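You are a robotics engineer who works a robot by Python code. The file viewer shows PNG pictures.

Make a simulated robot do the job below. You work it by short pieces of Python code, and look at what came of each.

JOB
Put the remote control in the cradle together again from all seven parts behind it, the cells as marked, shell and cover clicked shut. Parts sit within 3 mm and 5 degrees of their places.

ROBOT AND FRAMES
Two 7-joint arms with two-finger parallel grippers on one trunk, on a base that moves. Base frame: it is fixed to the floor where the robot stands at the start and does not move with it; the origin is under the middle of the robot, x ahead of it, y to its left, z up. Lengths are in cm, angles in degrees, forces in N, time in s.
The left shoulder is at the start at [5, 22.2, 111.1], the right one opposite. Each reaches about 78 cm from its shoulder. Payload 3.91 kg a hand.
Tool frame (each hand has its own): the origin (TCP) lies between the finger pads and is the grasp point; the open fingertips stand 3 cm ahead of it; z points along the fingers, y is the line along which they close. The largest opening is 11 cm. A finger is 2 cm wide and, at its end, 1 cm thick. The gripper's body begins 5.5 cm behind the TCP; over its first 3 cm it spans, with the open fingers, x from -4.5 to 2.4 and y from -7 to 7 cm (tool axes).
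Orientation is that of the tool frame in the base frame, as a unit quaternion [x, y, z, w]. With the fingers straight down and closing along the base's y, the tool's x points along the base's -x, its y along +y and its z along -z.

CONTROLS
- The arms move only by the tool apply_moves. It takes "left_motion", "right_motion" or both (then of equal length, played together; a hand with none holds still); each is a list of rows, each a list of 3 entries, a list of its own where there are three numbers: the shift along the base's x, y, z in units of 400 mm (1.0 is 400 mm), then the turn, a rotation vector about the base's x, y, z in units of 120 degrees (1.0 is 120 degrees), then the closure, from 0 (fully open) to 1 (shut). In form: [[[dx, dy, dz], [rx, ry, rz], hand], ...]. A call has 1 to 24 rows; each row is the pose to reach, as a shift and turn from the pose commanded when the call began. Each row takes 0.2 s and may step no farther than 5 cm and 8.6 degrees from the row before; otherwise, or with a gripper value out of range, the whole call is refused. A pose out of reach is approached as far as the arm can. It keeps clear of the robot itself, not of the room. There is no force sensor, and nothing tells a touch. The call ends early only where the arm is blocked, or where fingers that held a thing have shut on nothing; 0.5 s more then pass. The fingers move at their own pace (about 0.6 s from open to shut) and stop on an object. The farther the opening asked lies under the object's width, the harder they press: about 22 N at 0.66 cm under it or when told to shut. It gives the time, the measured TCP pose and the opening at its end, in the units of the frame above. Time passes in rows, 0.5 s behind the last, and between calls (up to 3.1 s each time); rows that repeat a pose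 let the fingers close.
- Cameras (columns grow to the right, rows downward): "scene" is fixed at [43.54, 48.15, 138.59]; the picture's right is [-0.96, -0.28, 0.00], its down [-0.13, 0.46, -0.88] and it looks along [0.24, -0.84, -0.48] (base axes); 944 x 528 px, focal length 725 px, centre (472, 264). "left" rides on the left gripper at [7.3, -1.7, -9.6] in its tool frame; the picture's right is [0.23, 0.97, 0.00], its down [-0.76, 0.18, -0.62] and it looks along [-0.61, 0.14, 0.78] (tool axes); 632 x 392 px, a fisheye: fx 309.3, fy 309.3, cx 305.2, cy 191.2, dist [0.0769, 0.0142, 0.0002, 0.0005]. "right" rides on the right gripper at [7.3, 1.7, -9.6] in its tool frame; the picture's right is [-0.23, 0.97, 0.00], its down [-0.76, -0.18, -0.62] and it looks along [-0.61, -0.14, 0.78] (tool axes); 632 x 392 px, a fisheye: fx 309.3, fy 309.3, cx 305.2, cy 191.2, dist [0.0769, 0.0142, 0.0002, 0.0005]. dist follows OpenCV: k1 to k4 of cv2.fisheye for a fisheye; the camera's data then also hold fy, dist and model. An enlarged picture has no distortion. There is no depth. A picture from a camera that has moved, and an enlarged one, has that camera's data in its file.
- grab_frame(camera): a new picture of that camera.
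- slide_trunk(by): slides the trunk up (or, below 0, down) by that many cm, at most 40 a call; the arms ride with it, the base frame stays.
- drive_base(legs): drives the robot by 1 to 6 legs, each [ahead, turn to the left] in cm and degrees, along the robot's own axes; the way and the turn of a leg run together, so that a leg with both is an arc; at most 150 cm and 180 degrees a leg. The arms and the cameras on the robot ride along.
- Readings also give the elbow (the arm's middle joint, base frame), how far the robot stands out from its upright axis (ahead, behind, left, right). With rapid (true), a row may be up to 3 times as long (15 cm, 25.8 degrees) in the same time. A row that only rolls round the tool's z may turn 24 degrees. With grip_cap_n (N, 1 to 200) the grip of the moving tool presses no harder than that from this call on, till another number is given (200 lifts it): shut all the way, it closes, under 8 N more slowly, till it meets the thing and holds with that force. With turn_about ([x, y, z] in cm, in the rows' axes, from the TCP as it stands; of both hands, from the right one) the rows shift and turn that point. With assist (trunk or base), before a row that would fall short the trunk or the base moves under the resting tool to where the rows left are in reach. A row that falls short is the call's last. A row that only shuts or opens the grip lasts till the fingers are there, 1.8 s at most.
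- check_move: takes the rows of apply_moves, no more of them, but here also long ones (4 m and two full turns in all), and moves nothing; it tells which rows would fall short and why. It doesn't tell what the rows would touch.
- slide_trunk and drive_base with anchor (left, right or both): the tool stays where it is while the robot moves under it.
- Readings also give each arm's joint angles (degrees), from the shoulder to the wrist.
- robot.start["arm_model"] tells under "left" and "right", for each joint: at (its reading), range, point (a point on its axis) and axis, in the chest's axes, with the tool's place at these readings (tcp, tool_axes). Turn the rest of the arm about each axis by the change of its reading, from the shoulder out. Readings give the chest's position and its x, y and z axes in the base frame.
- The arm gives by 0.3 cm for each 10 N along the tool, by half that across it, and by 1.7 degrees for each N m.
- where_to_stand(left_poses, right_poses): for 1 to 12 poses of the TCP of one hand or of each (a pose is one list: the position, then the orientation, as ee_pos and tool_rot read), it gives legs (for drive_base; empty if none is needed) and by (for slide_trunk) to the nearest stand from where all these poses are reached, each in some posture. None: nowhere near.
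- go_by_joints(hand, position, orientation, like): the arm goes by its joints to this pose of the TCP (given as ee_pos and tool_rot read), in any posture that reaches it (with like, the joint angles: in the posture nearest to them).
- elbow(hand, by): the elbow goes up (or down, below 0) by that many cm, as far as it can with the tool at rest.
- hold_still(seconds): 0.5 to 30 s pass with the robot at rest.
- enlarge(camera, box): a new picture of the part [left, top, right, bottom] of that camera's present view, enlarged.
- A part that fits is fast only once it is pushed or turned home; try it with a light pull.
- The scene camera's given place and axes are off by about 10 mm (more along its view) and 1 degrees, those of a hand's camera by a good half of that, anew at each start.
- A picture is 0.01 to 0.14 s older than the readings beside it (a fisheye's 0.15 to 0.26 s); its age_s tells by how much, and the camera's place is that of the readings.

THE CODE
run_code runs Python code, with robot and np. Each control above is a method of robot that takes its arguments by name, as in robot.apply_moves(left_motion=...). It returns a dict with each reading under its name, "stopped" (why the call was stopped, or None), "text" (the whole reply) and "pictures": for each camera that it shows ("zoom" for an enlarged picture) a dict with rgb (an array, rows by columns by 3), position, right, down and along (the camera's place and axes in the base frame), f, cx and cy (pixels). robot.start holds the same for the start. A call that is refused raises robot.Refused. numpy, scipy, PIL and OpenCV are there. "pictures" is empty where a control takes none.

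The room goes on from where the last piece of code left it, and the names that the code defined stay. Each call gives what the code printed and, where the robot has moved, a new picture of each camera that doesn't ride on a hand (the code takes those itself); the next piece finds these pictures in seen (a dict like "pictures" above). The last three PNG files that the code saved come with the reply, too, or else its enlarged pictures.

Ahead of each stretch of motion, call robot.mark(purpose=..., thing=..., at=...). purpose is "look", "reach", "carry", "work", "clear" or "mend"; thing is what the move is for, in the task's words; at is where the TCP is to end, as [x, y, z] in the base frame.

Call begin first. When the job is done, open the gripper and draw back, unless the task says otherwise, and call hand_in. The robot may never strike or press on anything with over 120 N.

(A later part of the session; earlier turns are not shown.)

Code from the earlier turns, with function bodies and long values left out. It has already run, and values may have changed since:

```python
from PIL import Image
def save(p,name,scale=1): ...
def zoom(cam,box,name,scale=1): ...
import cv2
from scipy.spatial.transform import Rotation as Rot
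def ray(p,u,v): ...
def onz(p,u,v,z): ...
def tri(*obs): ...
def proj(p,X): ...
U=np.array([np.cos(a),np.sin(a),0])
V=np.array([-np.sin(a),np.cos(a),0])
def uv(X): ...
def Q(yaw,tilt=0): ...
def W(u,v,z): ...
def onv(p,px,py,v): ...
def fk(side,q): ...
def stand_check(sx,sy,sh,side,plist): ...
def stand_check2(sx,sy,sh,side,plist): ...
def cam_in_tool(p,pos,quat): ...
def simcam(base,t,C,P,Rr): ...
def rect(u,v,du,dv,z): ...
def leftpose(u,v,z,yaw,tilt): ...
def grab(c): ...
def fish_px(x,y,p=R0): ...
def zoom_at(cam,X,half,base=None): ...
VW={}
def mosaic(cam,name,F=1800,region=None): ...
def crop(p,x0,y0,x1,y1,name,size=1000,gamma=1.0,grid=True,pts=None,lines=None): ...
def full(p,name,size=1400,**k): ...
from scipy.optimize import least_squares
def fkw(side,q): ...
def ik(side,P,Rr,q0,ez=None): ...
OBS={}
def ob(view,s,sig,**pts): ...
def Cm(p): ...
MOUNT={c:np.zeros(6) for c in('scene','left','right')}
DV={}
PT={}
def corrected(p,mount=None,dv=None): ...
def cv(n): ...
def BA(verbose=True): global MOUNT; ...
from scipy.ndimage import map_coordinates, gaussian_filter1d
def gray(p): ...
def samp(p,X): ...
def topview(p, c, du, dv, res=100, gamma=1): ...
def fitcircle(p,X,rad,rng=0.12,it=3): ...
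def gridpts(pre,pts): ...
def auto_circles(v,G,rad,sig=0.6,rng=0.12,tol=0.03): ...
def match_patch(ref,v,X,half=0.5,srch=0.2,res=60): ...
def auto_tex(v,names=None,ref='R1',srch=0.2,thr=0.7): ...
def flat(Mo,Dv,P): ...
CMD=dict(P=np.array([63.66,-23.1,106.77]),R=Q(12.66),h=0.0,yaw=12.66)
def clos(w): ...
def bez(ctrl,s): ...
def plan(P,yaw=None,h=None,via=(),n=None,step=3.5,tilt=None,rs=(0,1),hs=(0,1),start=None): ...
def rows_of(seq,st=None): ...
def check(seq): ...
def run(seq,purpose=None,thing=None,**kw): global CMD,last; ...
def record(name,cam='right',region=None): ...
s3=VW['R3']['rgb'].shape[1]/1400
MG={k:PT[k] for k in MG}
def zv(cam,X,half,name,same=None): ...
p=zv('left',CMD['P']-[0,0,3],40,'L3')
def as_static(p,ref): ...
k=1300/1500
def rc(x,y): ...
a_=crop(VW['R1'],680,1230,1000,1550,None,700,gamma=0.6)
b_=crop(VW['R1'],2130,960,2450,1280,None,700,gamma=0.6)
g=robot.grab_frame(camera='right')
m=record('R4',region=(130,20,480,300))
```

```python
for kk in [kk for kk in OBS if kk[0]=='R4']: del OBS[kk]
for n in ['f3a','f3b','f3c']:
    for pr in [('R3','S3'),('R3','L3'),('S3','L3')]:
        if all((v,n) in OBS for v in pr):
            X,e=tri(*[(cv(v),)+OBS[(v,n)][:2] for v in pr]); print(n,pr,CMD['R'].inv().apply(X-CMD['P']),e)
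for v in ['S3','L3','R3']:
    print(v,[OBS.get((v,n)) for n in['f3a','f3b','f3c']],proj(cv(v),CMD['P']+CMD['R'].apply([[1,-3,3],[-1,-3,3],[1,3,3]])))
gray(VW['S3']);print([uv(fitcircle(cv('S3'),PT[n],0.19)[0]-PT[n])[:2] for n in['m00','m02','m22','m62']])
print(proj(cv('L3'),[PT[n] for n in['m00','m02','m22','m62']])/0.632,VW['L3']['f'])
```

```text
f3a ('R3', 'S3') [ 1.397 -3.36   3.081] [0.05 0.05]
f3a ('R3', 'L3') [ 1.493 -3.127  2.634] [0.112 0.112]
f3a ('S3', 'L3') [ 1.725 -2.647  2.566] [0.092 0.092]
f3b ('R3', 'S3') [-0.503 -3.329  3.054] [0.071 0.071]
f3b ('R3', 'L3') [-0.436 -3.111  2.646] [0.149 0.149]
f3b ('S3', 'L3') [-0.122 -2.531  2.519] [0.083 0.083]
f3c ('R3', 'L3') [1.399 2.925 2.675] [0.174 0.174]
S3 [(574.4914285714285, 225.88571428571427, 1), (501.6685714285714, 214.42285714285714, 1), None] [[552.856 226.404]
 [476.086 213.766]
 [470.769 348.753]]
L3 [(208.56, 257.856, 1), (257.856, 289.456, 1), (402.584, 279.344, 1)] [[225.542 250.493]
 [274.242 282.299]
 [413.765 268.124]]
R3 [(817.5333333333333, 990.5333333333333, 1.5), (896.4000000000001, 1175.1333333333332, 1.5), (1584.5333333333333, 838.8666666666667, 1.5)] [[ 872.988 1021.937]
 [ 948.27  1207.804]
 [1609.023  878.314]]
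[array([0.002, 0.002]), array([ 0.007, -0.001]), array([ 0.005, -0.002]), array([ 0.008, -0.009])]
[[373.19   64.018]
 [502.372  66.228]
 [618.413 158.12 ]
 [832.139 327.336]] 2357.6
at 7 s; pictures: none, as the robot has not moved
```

```python
del VW['L3']['same']
ob('L3',0.632,1,m00=(385,76),m02=(514,78),m50=(663,287),m62=(844,340))
for n in['f3a','f3b','f3c']: OBS.pop(('L3',n))
BA(False); auto_circles('L3',{k:PT[k] for k in MG},0.19)
ob('L3',0.632,1.5,f3a=(330,408),f3b=(408,458),f3c=(637,442))
# nominal mount of right camera
e=np.array([7.3,1.7,0])/np.hypot(7.3,1.7); tilt=np.arcsin(0.6232)
TN=np.array([7.3,1.7,-9.6]); CN=np.stack([[-e[1],e[0],0],-e*np.cos(tilt)+[0,0,-np.sin(tilt)],-e*np.sin(tilt)+[0,0,np.cos(tilt)]],1); print(CN)
def toolcam(p,mount=None):
    mount=MOUNT['right'] if mount is None else mount
    q=dict(p); q['position']=TN+CN@mount[:3]; q['right'],q['down'],q['along']=(CN@Rot.from_rotvec(mount[3:],degrees=True).as_matrix()).T; return q
def toolpose(v):
    p=cv(v); t=toolcam(p); Rm=Cm(p)@Cm(t).T; return p['position']-Rm@t['position'],Rot.from_matrix(Rm)
k2=320/700
FOBS=[('R3',6.02,1,-1,rc(251,266)),('R3',6.02,-1,-1,rc(342,479)),('R3',6.02,1,1,rc(1136,91)),
      ('R1',11.02,1,-1,(680+322*k2,1230+122*k2)),('R1',11.02,-1,-1,(680+536*k2,1230+510*k2)),('R1',11.02,1,1,(2130+193*k2,960+105*k2)),('R1',11.02,-1,1,(2130+185*k2,960+583*k2))]
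def fing(Mo,Dv,P):
    out=[]
    for v,op,sx,sy,px in FOBS: out+=list((proj(toolcam(VW[v],Mo['right']),[sx*0.95,sy*(op/2+0.05),3.0])[0]-px)/3)
    return out
EXTRA=[flat,fing]; BA(); print(np.array(fing(MOUNT,DV,PT))*3)
for v in['R1','R3']:
    P,Rr=toolpose(v); print(v,P,uv(P),(Rr*Q(0).inv()).as_rotvec(degrees=True))
for n in['f3a','f3b','f3c']: print(n,Rr.inv().apply(PT[n]-P))
for n in['m01','m31','m51','m62','h00','h02','h62','bc','bc2']: print(n,uv(PT[n]))
print(np.linalg.norm(PT['m51']-PT['m01'])/5,np.linalg.norm(PT['m02']-PT['m00'])/2)
```

```text
L3 m00 11 [0.19  0.011]
[[-0.227 -0.762 -0.607]
 [ 0.974 -0.177 -0.141]
 [ 0.    -0.623  0.782]]
L0 5 med px 0.83 max 1.3 bc dv [-0.022 -0.122  0.071 -0.073 -0.015 -0.062]
L1 4 med px 0.33 max 1.2 w0 dv [ 0.131  0.04   0.03   0.002 -0.052  0.056]
L2 19 med px 0.29 max 1.3 bc2 dv [ 0.048  0.123 -0.028  0.031 -0.026  0.058]
L3 14 med px 0.18 max 3.9 f3c dv [-0.003 -0.044 -0.123  0.056  0.027 -0.022]
R0 14 med px 0.27 max 1.4 bc dv [ 0.017 -0.069 -0.011 -0.028  0.013 -0.045]
R0b 12 med px 0.26 max 0.8 pc_b dv [ 0.017 -0.069 -0.011 -0.028  0.013 -0.045]
R1 40 med px 0.13 max 5.4 w0 dv [ 0.009  0.08   0.002  0.014 -0.009  0.091]
R3 23 med px 0.15 max 1.5 bc dv [-0.187 -0.011  0.061  0.006  0.027 -0.029]
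S2 34 med px 0.13 max 2.3 bc2 dv [ 0.006  0.003 -0.001 -0.002  0.013  0.007]
S3 2 med px 7.75 max 7.9 f3b dv [ 0.006  0.003 -0.001 -0.002  0.013  0.007]
scene [-0.417  0.11  -0.016 -0.141 -0.009 -1.443] sd [0.221 0.239 0.241 0.146 0.14  0.121]
left [-0.063  0.352  0.142 -0.275 -0.282 -0.124] sd [0.122 0.121 0.1   0.11  0.135 0.11 ]
right [-0.031 -0.47  -0.077  0.661  0.01  -0.345] sd [0.04  0.034 0.028 0.126 0.137 0.088]
[ 1.988  0.754  0.348 -1.121 -1.222  0.369  0.311  1.031 -1.555 -1.664  0.026  1.939  0.287 -1.315]
R1 [ 63.699 -22.962 106.658] [ 57.282 -36.105 106.658] [ 0.057  0.028 12.712]
R3 [ 75.497 -35.91   87.974] [ 66.025 -51.284  87.974] [ 0.064 -0.039  0.942]
f3a [ 1.007 -3.038  2.915]
f3b [-0.899 -3.029  2.914]
f3c [1.024 3.058 2.858]
m01 [ 62.122 -50.519  80.844]
m31 [ 66.518 -51.411  80.842]
m51 [ 69.445 -52.006  80.841]
m62 [ 71.365 -51.074  80.841]
h00 [ 47.597 -37.615  81.727]
h02 [ 50.159 -37.591  81.745]
h62 [ 50.575 -47.012  81.428]
bc [ 56.894 -57.883  80.095]
bc2 [ 56.556 -21.99   80.126]
1.494512000317355 1.2968165391080237
at 7 s; pictures: none, as the robot has not moved
```

```python
def finger_lines(P,Rr,op,L_=3):
    out=[]
    for sy in(-1,1):
        y=sy*(op/2+0.05); out.append(P+Rr.apply([[0.95,y,3],[-0.95,y,3],[-0.95,y,3-L_],[0.95,y,3-L_]]))
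    return out
P,Rr=toolpose('R3'); fl=finger_lines(P,Rr,6.02,7)
p=zv('scene',CMD['P']-[0,0,2],44,'S4','S2'); print(p['age_s'],VW['S3']['age_s'])
a_=crop(VW['S3'],300,30,700,500,None,900,gamma=0.7,lines=[proj(cv('S3'),l) for l in fl],pts=proj(cv('S3'),[PT[n] for n in MG]))
b_=crop(VW['S4'],300,30,700,500,None,900,gamma=0.7,lines=[proj(cv('S4'),l) for l in fl],pts=proj(cv('S4'),[PT[n] for n in MG]))
Image.fromarray(np.hstack([a_,b_])).save('a.png')
full(VW['L3'],'b.png',1000,gamma=0.6,lines=[proj(cv('L3'),l) for l in fl],pts=proj(cv('L3'),[PT[n] for n in MG]))
full(VW['R3'],'c.png',1400,gamma=0.6,lines=[proj(cv('R3'),l) for l in fl],pts=proj(cv('R3'),[PT[n] for n in MG]));
```

```text
0.08 0.08
at 7 s; pictures: a.png, b.png, c.png
```

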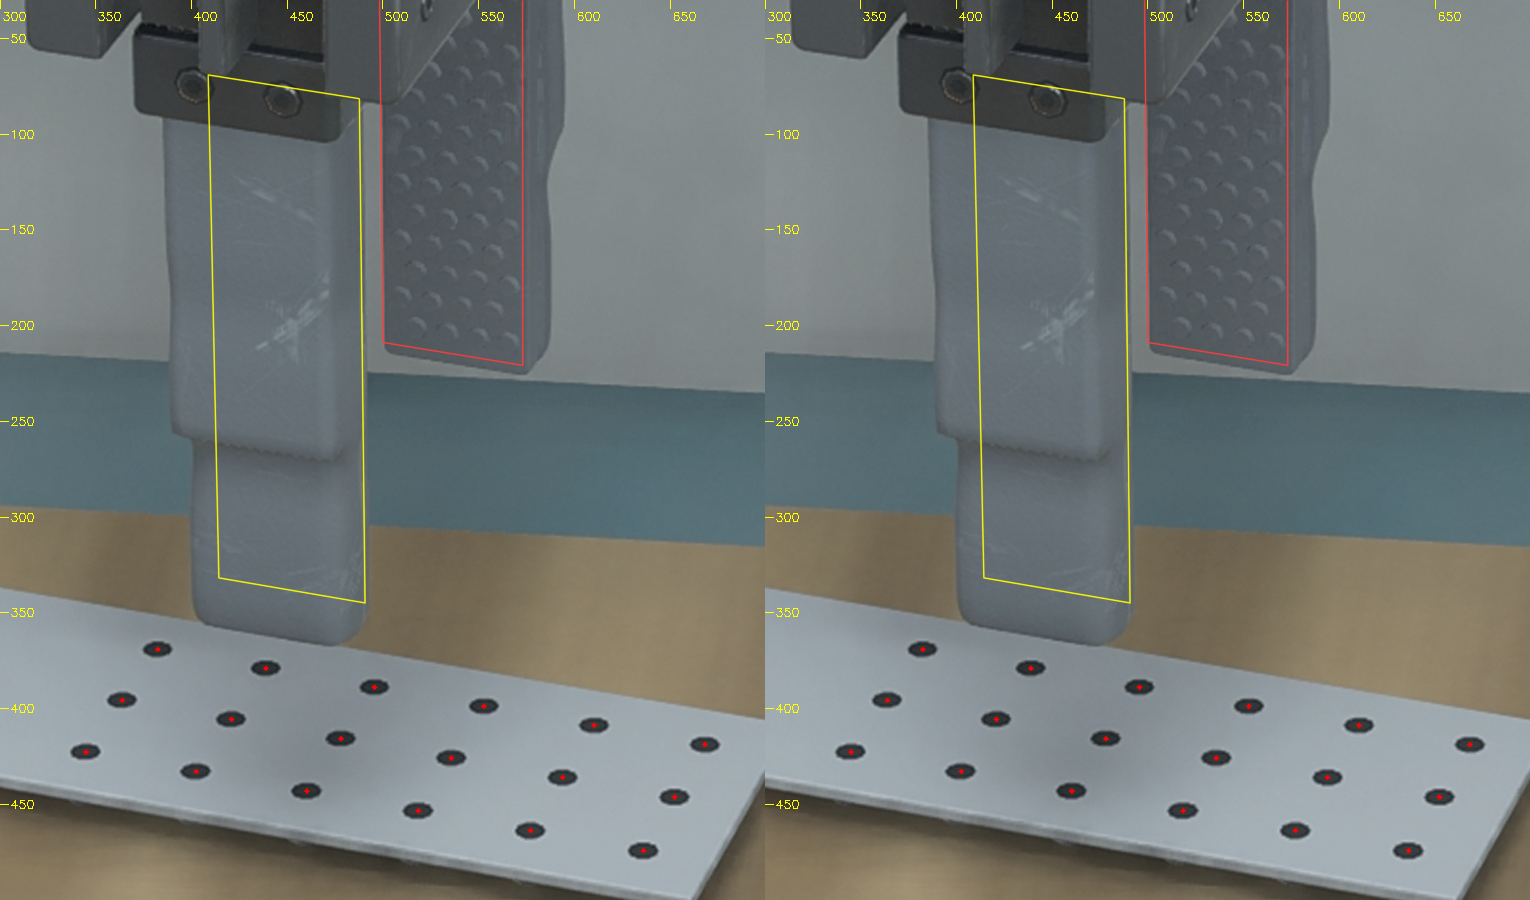

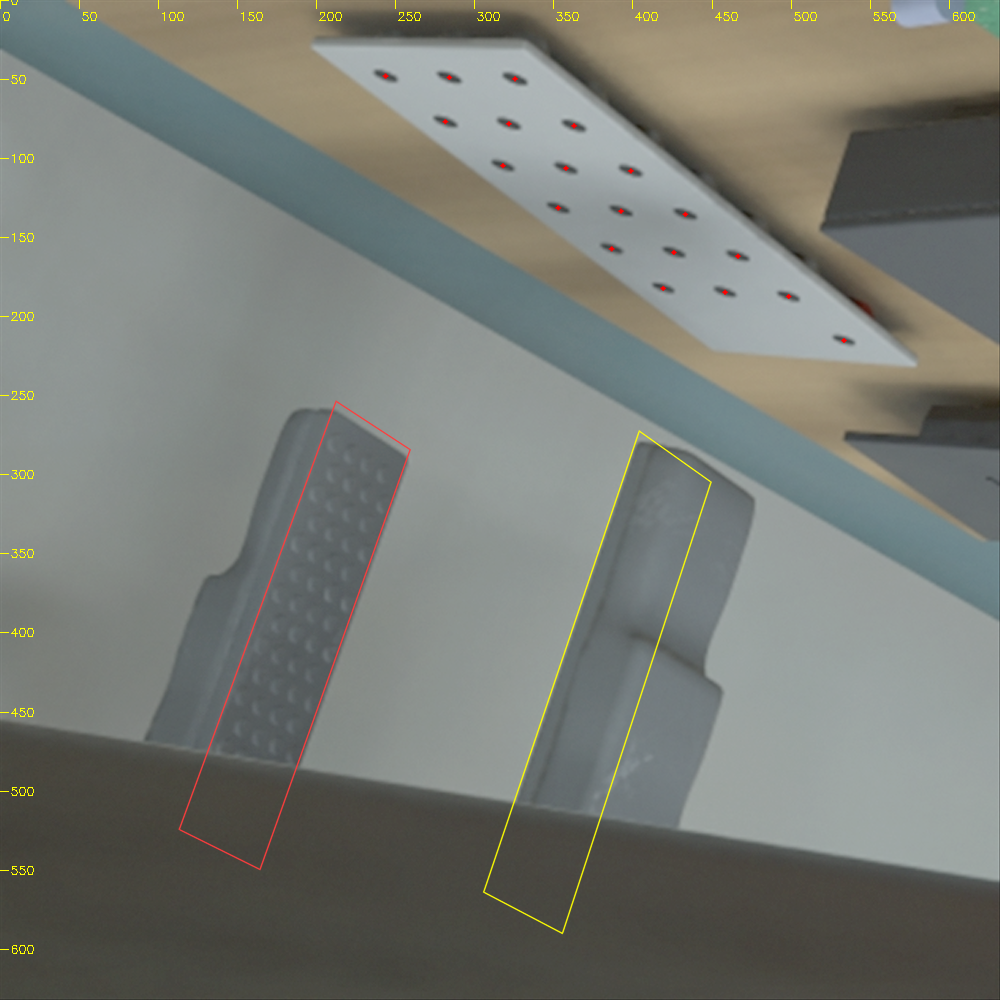

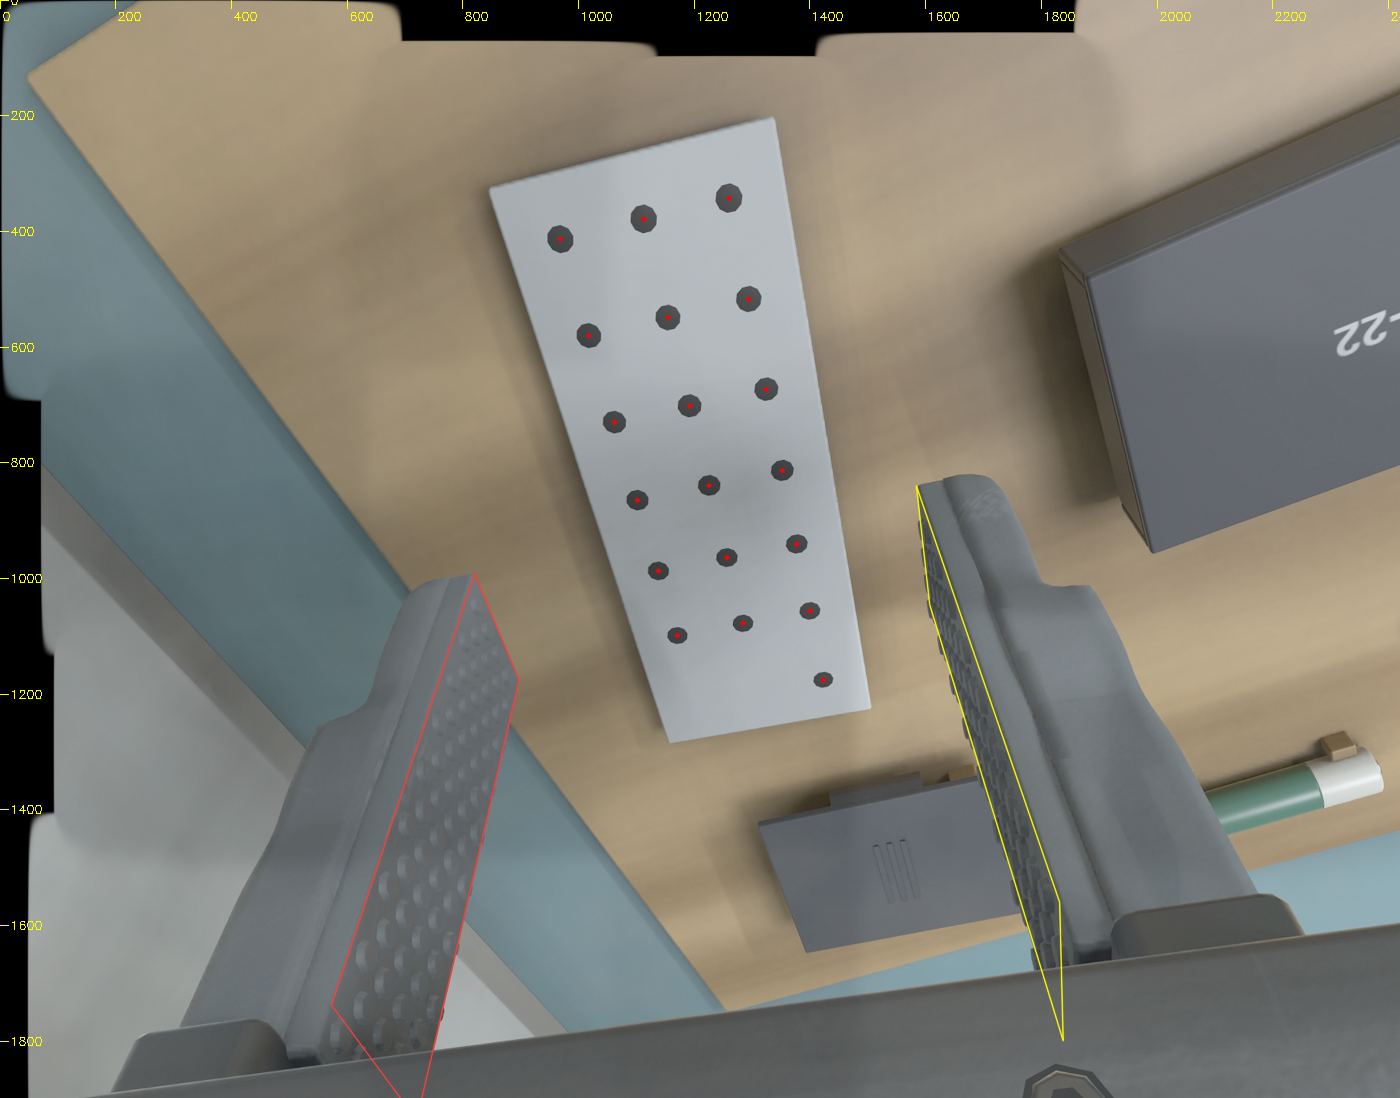

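```python
r=robot.hold_still(seconds=0.5); print(r['clock'],r['right_ee_pos'],r['right_tool_rot'],r['right_joint angles'],r['right_opening'],r['left_joint angles'],CMD['P'])
m=record('R4',region=(130,20,480,300)); zv('scene',CMD['P']-[0,0,2],44,'S4','S2'); 
p=zoom_at('left',CMD['P']-[0,0,3],40); VW['L4']=dict(p,cam='left',name='L4',cx=p['cx']-.5,cy=p['cy']-.5); print(VW['L4']['cx'],VW['L3']['cx'],VW['L4']['cy'],VW['L3']['cy'])
def ana(a,b): return np.dstack([VW[a]['rgb'][...,1],VW[b]['rgb'][...,1],VW[b]['rgb'][...,1]])
Image.fromarray(ana('R3','R4')).resize((1210,949)).save('a.png');Image.fromarray(ana('S3','S4')).save('b.png');Image.fromarray(ana('L3','L4')).save('c.png')
```

```text
7.7 [75.57, -35.96, 87.94] [-0.008, 1.0, 0.001, 0.001] [-47.6, 118.9, 20.0, 86.3, -66.1, 61.8, -161.3] 6.02 [68.2, 0.1, -82.5, 138.8, -131.1, 92.7, -105.9] [ 75.674 -35.847  88.   ]
449.6 449.6 161.0 161.0
at 8 s; pictures: scene, a.png, b.png, c.png
```

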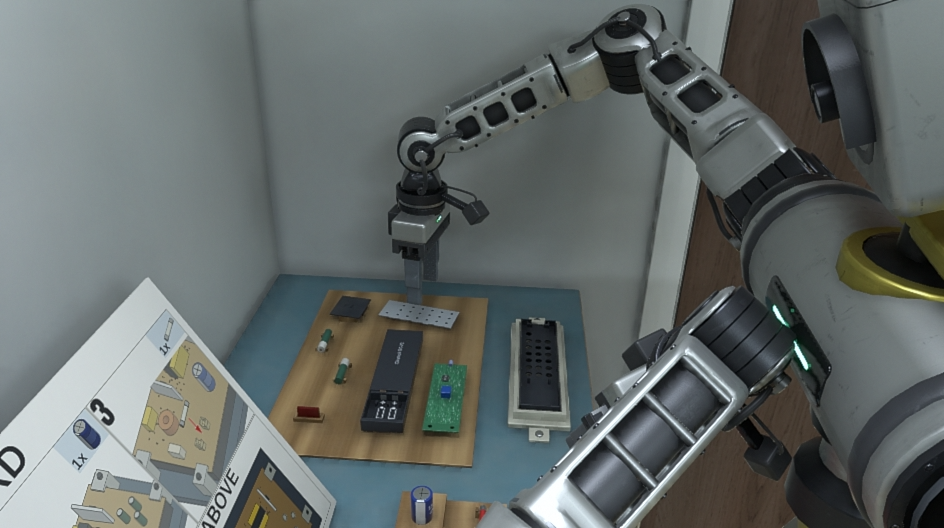

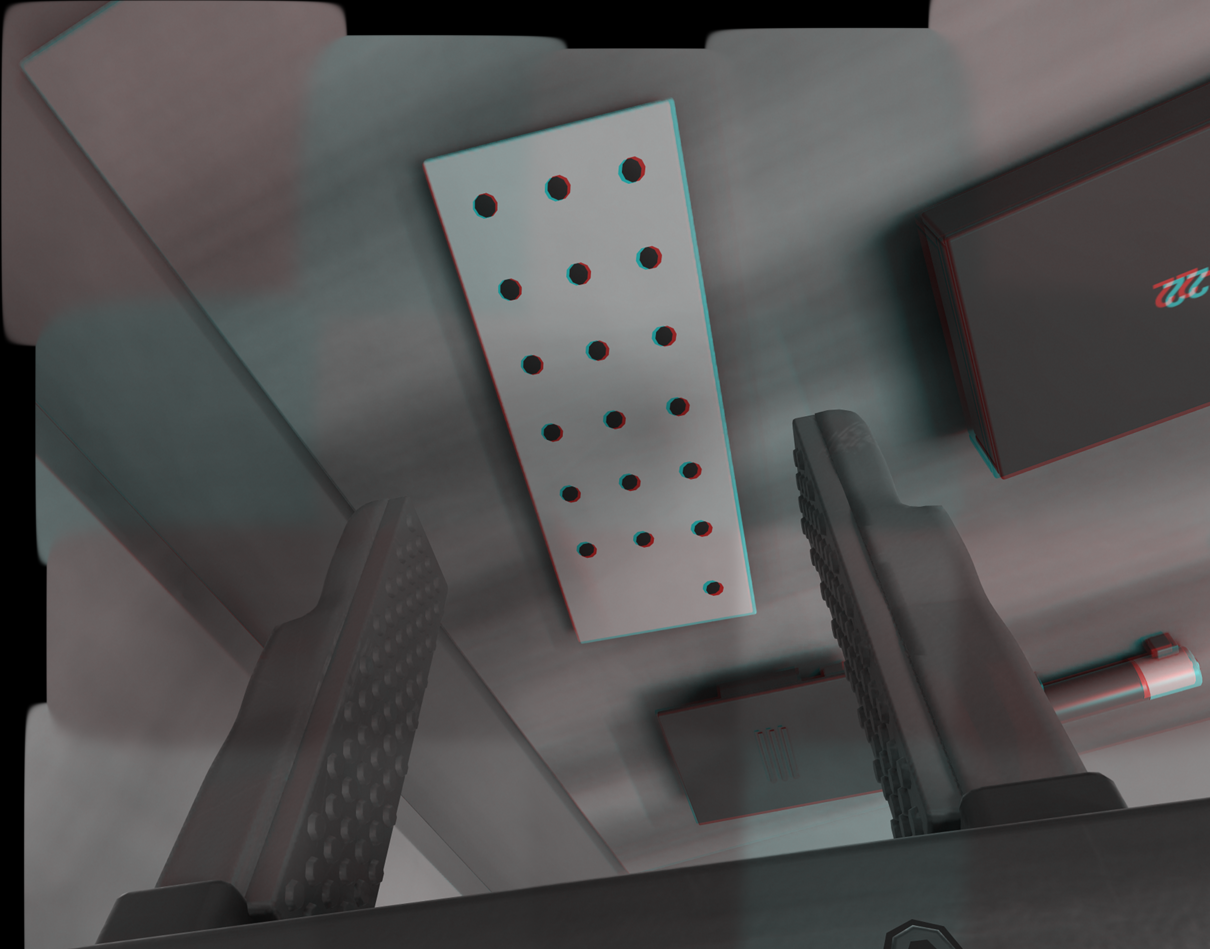

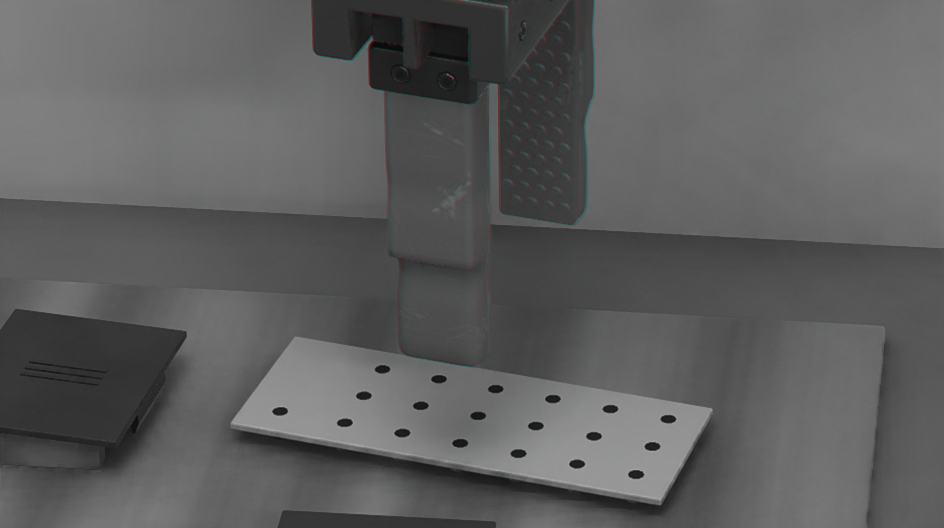

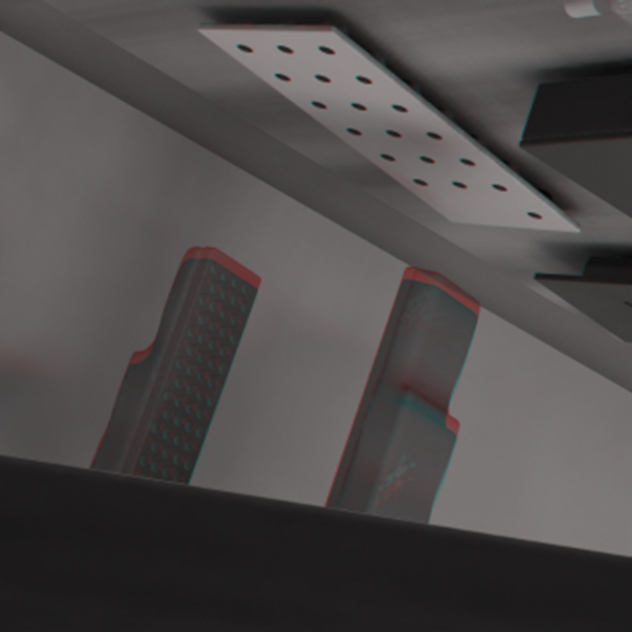

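```python
import inspect
PRI={'R1':2.0,'L1':2.0,'L2':3.0,'R3':4.0,'L3':2.0}
def BA(verbose=True,show=None):
    global MOUNT
    from collections import Counter
    cnt=Counter(k[1] for k in OBS); names=sorted(k for k in cnt if cnt[k]>=2)
    views=sorted({k[0] for k in OBS if cnt[k[1]]>=2}); poses=sorted({VW[v].get('same',v) for v in views})
    for n in names:
        if n not in PT: PT[n]=tri(*[(cv(v),)+OBS[(v,k)][:2] for (v,k) in OBS if k==n])[0]
    cams=['scene','left','right']
    x0=np.concatenate([MOUNT[c] for c in cams]+[DV.get(v,np.zeros(6)) for v in poses]+[PT[n] for n in names])
    idx={n:i for i,n in enumerate(names)}
    D={v:(np.array([idx[k] for (w,k) in OBS if w==v and k in idx]),np.array([OBS[(w,k)] for (w,k) in OBS if w==v and k in idx])) for v in views}
    def unpack(x):
        return {c:x[6*i:6*i+6] for i,c in enumerate(cams)},{v:x[18+6*i:24+6*i] for i,v in enumerate(poses)},x[18+6*len(poses):].reshape(-1,3)
    def f(x,rep=False):
        Mo,Dv,X=unpack(x); out=[]
        for v in views:
            i,o=D[v]; e=proj(corrected(VW[v],Mo[VW[v]['cam']],Dv[VW[v].get('same',v)]),X[i])-o[:,:2]
            if rep and (show is None or v in show): n_=np.linalg.norm(e,axis=1); print(v,len(i),'med px %.2f'%np.median(n_),'max %.1f'%n_.max(),names[i[n_.argmax()]],'dv',Dv[VW[v].get('same',v)])
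            e=(e/o[:,2:]).ravel(); out.append(e/(1+(e/2)**2)**0.25)
        out+= [Mo['scene']/[.8,.8,1.2,.8,.8,.8],Mo['left']/.45,Mo['right']/.45]
        for v in poses: out.append(Dv[v]/np.array([.08,.08,.08,.06,.06,.06])/PRI.get(v,1))
        Pd={n:X[i] for n,i in idx.items()}
        for g in EXTRA: out.append(np.ravel(g(Mo,Dv,Pd)))
        return np.concatenate(out)
    s=least_squares(f,x0,method='lm'); Mo,Dv,X=unpack(s.x); MOUNT=Mo; DV.update(Dv); PT.update({n:X[i] for n,i in idx.items()})
    if verbose:
        f(s.x,True); sd=np.sqrt(np.diag(np.linalg.inv(s.jac.T@s.jac)))
        for i,c in enumerate(cams): print(c,Mo[c],'sd',sd[6*i:6*i+6])
for kk in [kk for kk in OBS if kk[1][:2]=='f3']: del OBS[kk]
for v,o in[('R4','R3'),('L4','L3')]:
    for n in['m00','m02','m50','m62','m21']:
        OBS[(v,n)]=tuple(proj(cv(o),PT[n])[0]+([7,0] if v=='R4' else 0))+(3,)
BA(False)
for v in['R4','L4','S4']: auto_circles(v,{k:PT[k] for k in MG},0.195)
ob('R4',1,1.5,f3a=rc(251,266),f3b=rc(342,479),f3c=rc(1136,91))
ob('S4',1,1,f3a=(573.5,225.5),f3b=(500.5,213.8))
ob('L4',1,1.5,f3a=(213,247),f3b=(261.5,279),f3c=(406,266.5))
for v in ['S2','L2']: auto_tex(v,thr=0.5)
BA()
P,Rr=toolpose('R4'); print(uv(P),uv(P-CMD['P']),(Rr*Q(0).inv()).as_rotvec(degrees=True))
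for n in['f3a','f3b','f3c']: print(n,Rr.inv().apply(PT[n]-P))
for n in['m01','m31','m51','m62','h62','bc','bc2']: print(n,uv(PT[n]))
print(np.linalg.norm(PT['m51']-PT['m01'])/5,np.linalg.norm(PT['m02']-PT['m00'])/2)
zm=PT['m31'][2]; ex=(PT['m51']-PT['m01']);ex[2]=0;ex/=np.linalg.norm(ex);ey=np.cross([0,0,1],ex); print('yaw',np.degrees(np.arctan2(ex[1],ex[0])))
for c in [(489,188),(775,119),(871,708),(670,743)]:
    X=onz(cv('R3'),c[0]*s3,c[1]*s3,zm)-PT['m01']; print(X@ex,X@ey)
print((PT['m62']-PT['m01'])@ex)
crop(VW['S4'],215,380,415,480,'a.png',1200,gamma=0.6);
```

```text
R4 m00 19 [0.198 0.003]
L4 m00 16 [0.191 0.01 ]
S4 m00 19 [0.19  0.003]
S2 [('pt00', 0.92), ('pt01', 0.97), ('pt02', 0.98), ('pt03', 0.98), ('pt12', 0.98), ('pt13', 0.93), ('tx0', 0.98), ('tx1', 0.98), ('pl0', 0.98), ('pl1', 0.97)]
L2 [('pt00', 0.87), ('pt01', 0.94), ('pt02', 0.96), ('pt03', 0.96), ('pt12', 0.89), ('pt13', 0.89), ('tx0', 0.89), ('tx1', 0.89)]
L0 5 med px 1.09 max 1.3 bc dv [-0.005 -0.061  0.034 -0.032 -0.01  -0.024]
L1 4 med px 0.40 max 1.3 w0 dv [ 0.175  0.13   0.04   0.018 -0.047  0.101]
L2 26 med px 0.16 max 2.2 bc2 dv [ 0.099  0.124 -0.098  0.075 -0.066  0.101]
L3 11 med px 0.13 max 0.2 m31 dv [ 0.021  0.043 -0.149  0.063  0.039 -0.004]
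L4 19 med px 0.10 max 0.9 f3a dv [ 0.     0.002 -0.008  0.004 -0.007 -0.001]
R0 14 med px 0.30 max 1.4 bc dv [ 0.016 -0.011 -0.025 -0.016  0.016  0.002]
R0b 12 med px 0.30 max 0.8 pc_b dv [ 0.016 -0.011 -0.025 -0.016  0.016  0.002]
R1 40 med px 0.13 max 5.3 w0 dv [ 0.041  0.152  0.09  -0.016  0.009  0.156]
R3 20 med px 0.10 max 1.3 bc dv [-0.083  0.032  0.186  0.074  0.048  0.011]
R4 22 med px 0.07 max 0.9 f3b dv [-0.08  -0.029  0.002  0.011 -0.014 -0.036]
S2 40 med px 0.13 max 3.6 bc2 dv [ 0.003  0.002  0.001 -0.001  0.007  0.004]
S4 21 med px 0.12 max 1.6 f3b dv [ 0.003  0.002  0.001 -0.001  0.007  0.004]
scene [-0.365 -0.031 -0.292 -0.173 -0.105 -1.434] sd [0.201 0.188 0.225 0.106 0.121 0.097]
left [-0.05   0.41   0.018 -0.378 -0.304 -0.137] sd [0.116 0.124 0.104 0.106 0.117 0.099]
right [-0.029 -0.523 -0.076  0.457  0.001 -0.306] sd [0.032 0.029 0.028 0.107 0.109 0.084]
[ 66.155 -51.32   87.939] [-0.056 -0.059 -0.061] [ 0.063 -0.149  0.953]
f3a [ 0.942 -3.087  3.046]
f3b [-0.978 -3.077  3.035]
f3c [0.934 3.072 3.03 ]
m01 [ 62.253 -50.482  80.933]
m31 [ 66.659 -51.377  80.932]
m51 [ 69.597 -51.976  80.931]
m62 [ 71.521 -51.042  80.932]
h62 [ 50.678 -46.969  81.488]
bc [ 57.024 -57.848  80.178]
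bc2 [ 56.657 -21.936  80.172]
1.4989264198415608 1.298139042431263
yaw 0.9031241150199951
-0.9054797992046921 -2.0952348505069827
-0.865552867986755 2.151621883777747
10.150103734611355 2.147845791249184
10.166759951101627 -2.0943047845371088
9.1939783683506
at 8 s; pictures: a.png
```

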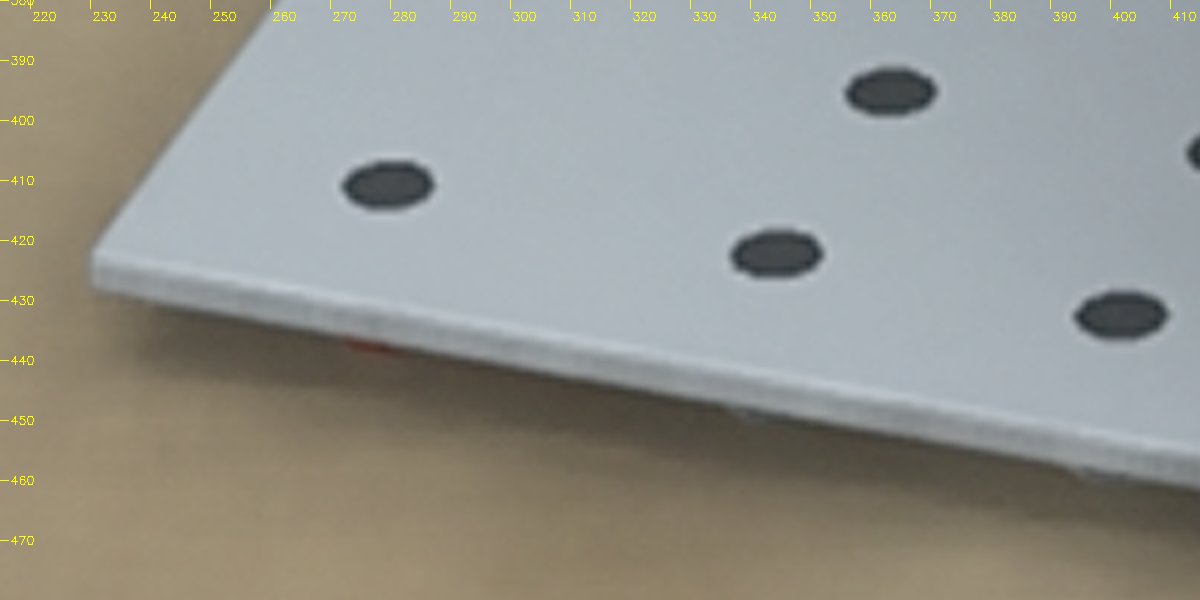

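```python
def fitcircle_abs(p,X,rad,rng=0.1,it=3):
    X=X.copy(); th=np.linspace(0,2*np.pi,64,endpoint=False); D=np.stack([np.cos(th),np.sin(th),0*th],1)
    for _ in range(it):
        rs=np.linspace(rad-rng,rad+rng,61); I=samp(p,X+D[:,None]*rs[None,:,None])
        if I.min()<=0.5: return None
        G=abs(gaussian_filter1d(I,3,axis=1,order=1,mode='nearest')); k=G.argmax(1); r_=rs[k]; w=np.clip(G.max(1)/np.median(G.max(1)),0,1)
        A=np.stack([np.cos(th),np.sin(th),th*0+1],1); ww=w.copy()
        for _ in range(6):
            s=np.linalg.lstsq(A*ww[:,None],r_*ww,rcond=None)[0]; e=r_-A@s; ww=w/(1+(e/0.015)**2)
        X[:2]+=s[:2]; rng=max(rng*0.7,0.05)
    return X,s[2],np.median(abs(e))
h62=PT['h62']; HG={f'h{i}{j}':h62+V*(9.2-(1.5*i if i<6 else 9.2))+U*1.3*(j-2) for i in range(7) for j in range(3) if i<6 or j==2}
c=(49.35,-39.8,81.49); ims=[]
for v in['S2','L2','R0','R1']:
    im=topview(cv(v),c,3.2,11,70,gamma=0.5).copy()
    for X in HG.values():
        q=uv(X); cv2.circle(im,(int((c[1]+11-q[1])*70*16),int((c[0]+3.2-q[0])*70*16)),int(0.42*70*16),(255,0,0),1,cv2.LINE_AA,4)
    ims.append(im)
Image.fromarray(np.vstack(ims[:2])).save('a.png');Image.fromarray(np.vstack(ims[2:])).save('b.png')
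```

```text
at 8 s; pictures: a.png, b.png
```

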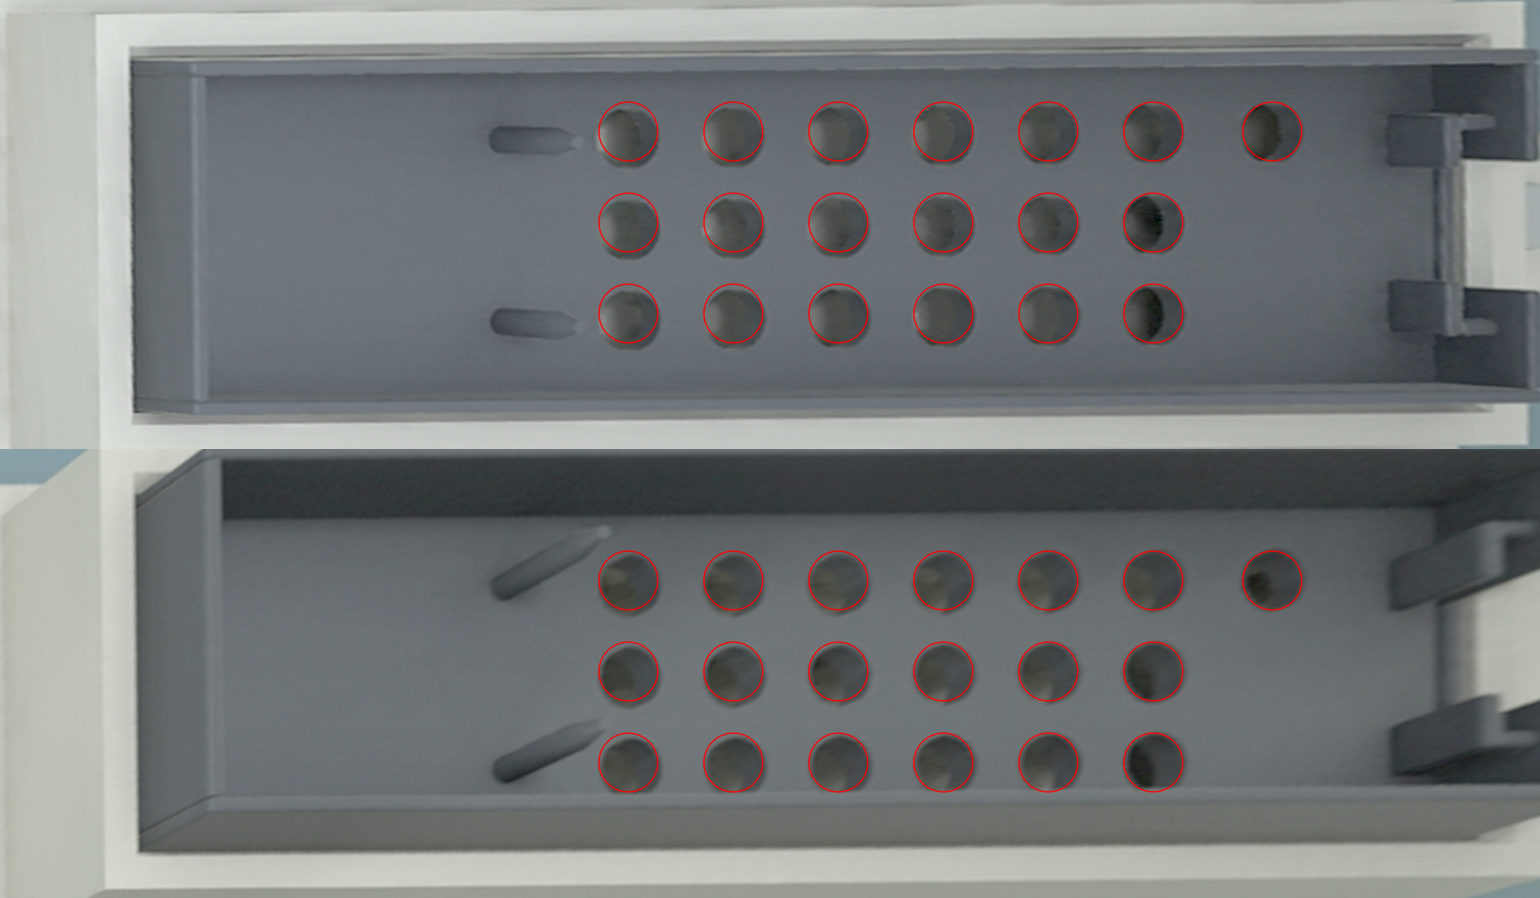

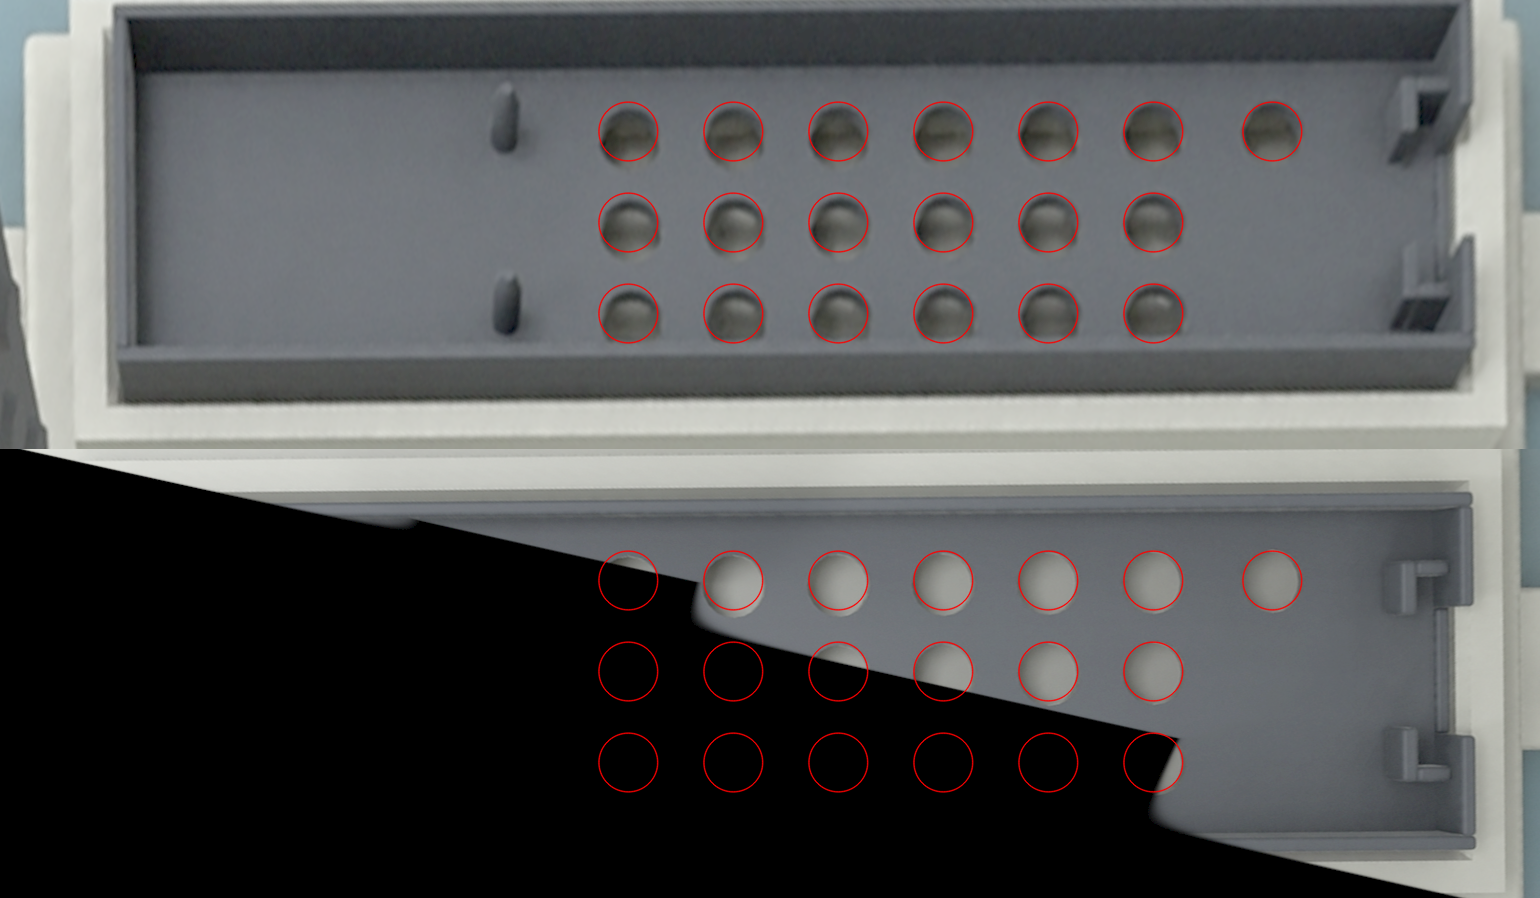

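```python
def tv_px(v,x,y,c=(49.35,-39.8,81.49),du=3.2,dv=11,res=70):
    return tuple(proj(cv(v),W(c[0]+du-y/res,c[1]+dv-x/res,c[2]))[0])
pk={'rimA':dict(S2=(192,63),L2=(206,449-449),R0=(114,7)),       # near +u outer top
    'rimB':dict(S2=(196,413),L2=(210,811-449),R0=(118,360)),
    'rimC':dict(R0=(1473,349),R1=(1475,849-449)),
    'rimD':dict(R0=(1471,-4),R1=(1472,492-449)),
    'pinA':dict(S2=(578,143),L2=(604,532-449),R0=(507,88)),
    'pinB':dict(S2=(579,326),L2=(605,722-449),R0=(508,271)),
    'gdA':dict(S2=(1443,115),L2=(1485,521-449),R0=(1401,76),R1=(1400,561-449)),
    'gdB':dict(S2=(1445,334),L2=(1486,750-449),R0=(1403,298),R1=(1402,780-449)),
    'gdA2':dict(S2=(1444,168),R1=(1400,613-449),R0=(1402,131)),
    'crA':dict(S2=(96,15),L2=(0,0)),'crB':dict(L2=(106,889-449),R0=(77,440))}
del pk['crA']
for n,d in pk.items():
    for v,(x,y) in d.items(): OBS[(v,n)]=tv_px(v,x,y)+(1.5,)
def auto_holes(v,G=None,sig=0.8):
    gray(VW[v]); p=cv(v); out=[]
    for n,X in (G or HG).items():
        r_=fitcircle_abs(p,X,0.42)
        if r_ is not None and r_[2]<0.013 and abs(r_[1]-0.425)<0.02: OBS[(v,n)]=tuple(proj(p,r_[0])[0])+(sig,); out.append(r_[1:])
        else: OBS.pop((v,n),None)
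    print(v,len(out),np.median(out,0) if out else '')
HG={n:X-U*0.006*((X-h62)@V) for n,X in HG.items()}
for v in['S2','L2','R0','R0b','R1','L0']: auto_holes(v)
BA(show=['S2','L2','R0','R1'])
hs=[n for n in HG if sum((v,n) in OBS for v in VW)>=2]
loc=np.array([[1.3*(int(n[2])-1),-(1.5*int(n[1]) if n[1]!='6' else 9.2)] for n in hs]); Xs=np.array([PT[n] for n in hs])
def fit2d(loc,Xs):
    a=loc-loc.mean(0); b=Xs[:,:2]-Xs[:,:2].mean(0); th=np.arctan2(np.sum(a[:,0]*b[:,1]-a[:,1]*b[:,0]),np.sum(a*b)); R2=np.array([[np.cos(th),-np.sin(th)],[np.sin(th),np.cos(th)]])
    return np.degrees(th),np.r_[Xs[:,:2].mean(0)-R2@loc.mean(0),Xs[:,2].mean()],np.abs(b-a@R2.T).max()
CY,CO,e_=fit2d(loc,Xs); print(len(hs),CY,CO,uv(CO),e_)
RC=Rot.from_euler('z',CY,degrees=True)
def cl(X): return RC.inv().apply(np.array(X)-CO)     # cradle frame: a across, b along (toward +v), z above shell floor
def cw(*x): return CO+RC.apply(np.array(x[0] if len(x)==1 else x,float))
for n in pk: print(n,cl(PT[n]))
```

```text
S2 19 [0.438 0.007]
L2 18 [0.433 0.008]
R0 18 [0.43 0.01]
R0b 17 [0.429 0.011]
R1 6 [0.43  0.008]
L0 10 [0.437 0.012]
L2 50 med px 0.15 max 2.3 bc2 dv [ 0.082  0.104 -0.101  0.099 -0.096  0.116]
R0 40 med px 0.28 max 1.6 bc dv [ 0.012  0.012 -0.034 -0.019  0.007 -0.026]
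R1 51 med px 0.18 max 5.4 w0 dv [ 0.049  0.131  0.11  -0.004  0.04   0.193]
S2 66 med px 0.13 max 3.6 bc2 dv [ 0.003  0.002  0.001 -0.001  0.007  0.005]
scene [-0.293 -0.049 -0.269 -0.18  -0.148 -1.454] sd [0.187 0.151 0.199 0.089 0.115 0.093]
left [-0.079  0.406  0.01  -0.377 -0.277 -0.134] sd [0.109 0.119 0.1   0.103 0.109 0.095]
right [-0.026 -0.523 -0.076  0.455 -0.008 -0.318] sd [0.03  0.027 0.028 0.096 0.104 0.081]
19 12.990747717393939 [ 56.235 -26.328  81.492] [ 49.27  -37.789  81.492] 0.015397616878038978
rimA [2.462 7.224 0.846]
rimB [-2.465  7.22   0.848]
rimC [ -2.493 -11.703   0.834]
rimD [  2.491 -11.741   0.764]
pinA [1.292 1.778 0.824]
pinB [-1.287  1.787  0.823]
gdA [  1.547 -10.807   0.572]
gdB [ -1.545 -10.824   0.544]
gdA2 [  0.81  -10.813   0.552]
crB [-3.142  7.884  0.286]
at 8 s; pictures: none, as the robot has not moved
```

```python
TIP=3.03
P,Rr=toolpose('R4'); OFF=P-CMD['P']; OFFY=(Rr*CMD['R'].inv()).as_rotvec(degrees=True)[2]; print(uv(OFF),OFFY)
ex=(PT['m51']-PT['m01']);ex[2]=0;ex/=np.linalg.norm(ex); myaw=np.degrees(np.arctan2(ex[1],ex[0]))
G=PT['m01']+4.5*ex; G[2]=PT['m31'][2]-0.29+TIP
seq=plan(G-OFF,yaw=myaw-OFFY,h=clos(5.4),step=1.5)
seq+=[dict(seq[-1]),dict(seq[-1],h=1.0)]
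r=run(seq,'reach','key mat',grip_cap_n=10)
def upright(p,name,size=900,gamma=0.6,**k):
    im=full(p,None,size,gamma=gamma,grid=False,**k); im=im[::-1,::-1].copy()
    if name: Image.fromarray(im).save(name)
    return im
p=zv('left',CMD['P']-[0,0,3],40,'Lt'); upright(p,'a.png')
p=zv('right',CMD['P']-[0,0,3],80,'Rt'); full(p,'b.png',900,gamma=0.7);
```

```text
[-0.053 -0.069 -0.062] 0.2734205716022854
6 rows; t 11.5 cmd [ 66.719 -51.321  83.729] read-cmd [0.076 0.082 0.301] fk-cmd [0.065 0.058 0.298] rot err [ 0.574 -0.111  0.029] open 2.3
  q [-56.7, 121.0, 22.2, 82.8, -64.0, 55.9, -162.5] elbow [ 42.325 -52.309 118.17 ] chest [23.1, -0.11, 111.14] Lelbow [50.75, 26.95, 100.3]
["right joints allow a turn about the tool's z of: [360.0, -10.0]"]
at 11 s; pictures: scene, a.png, b.png
```

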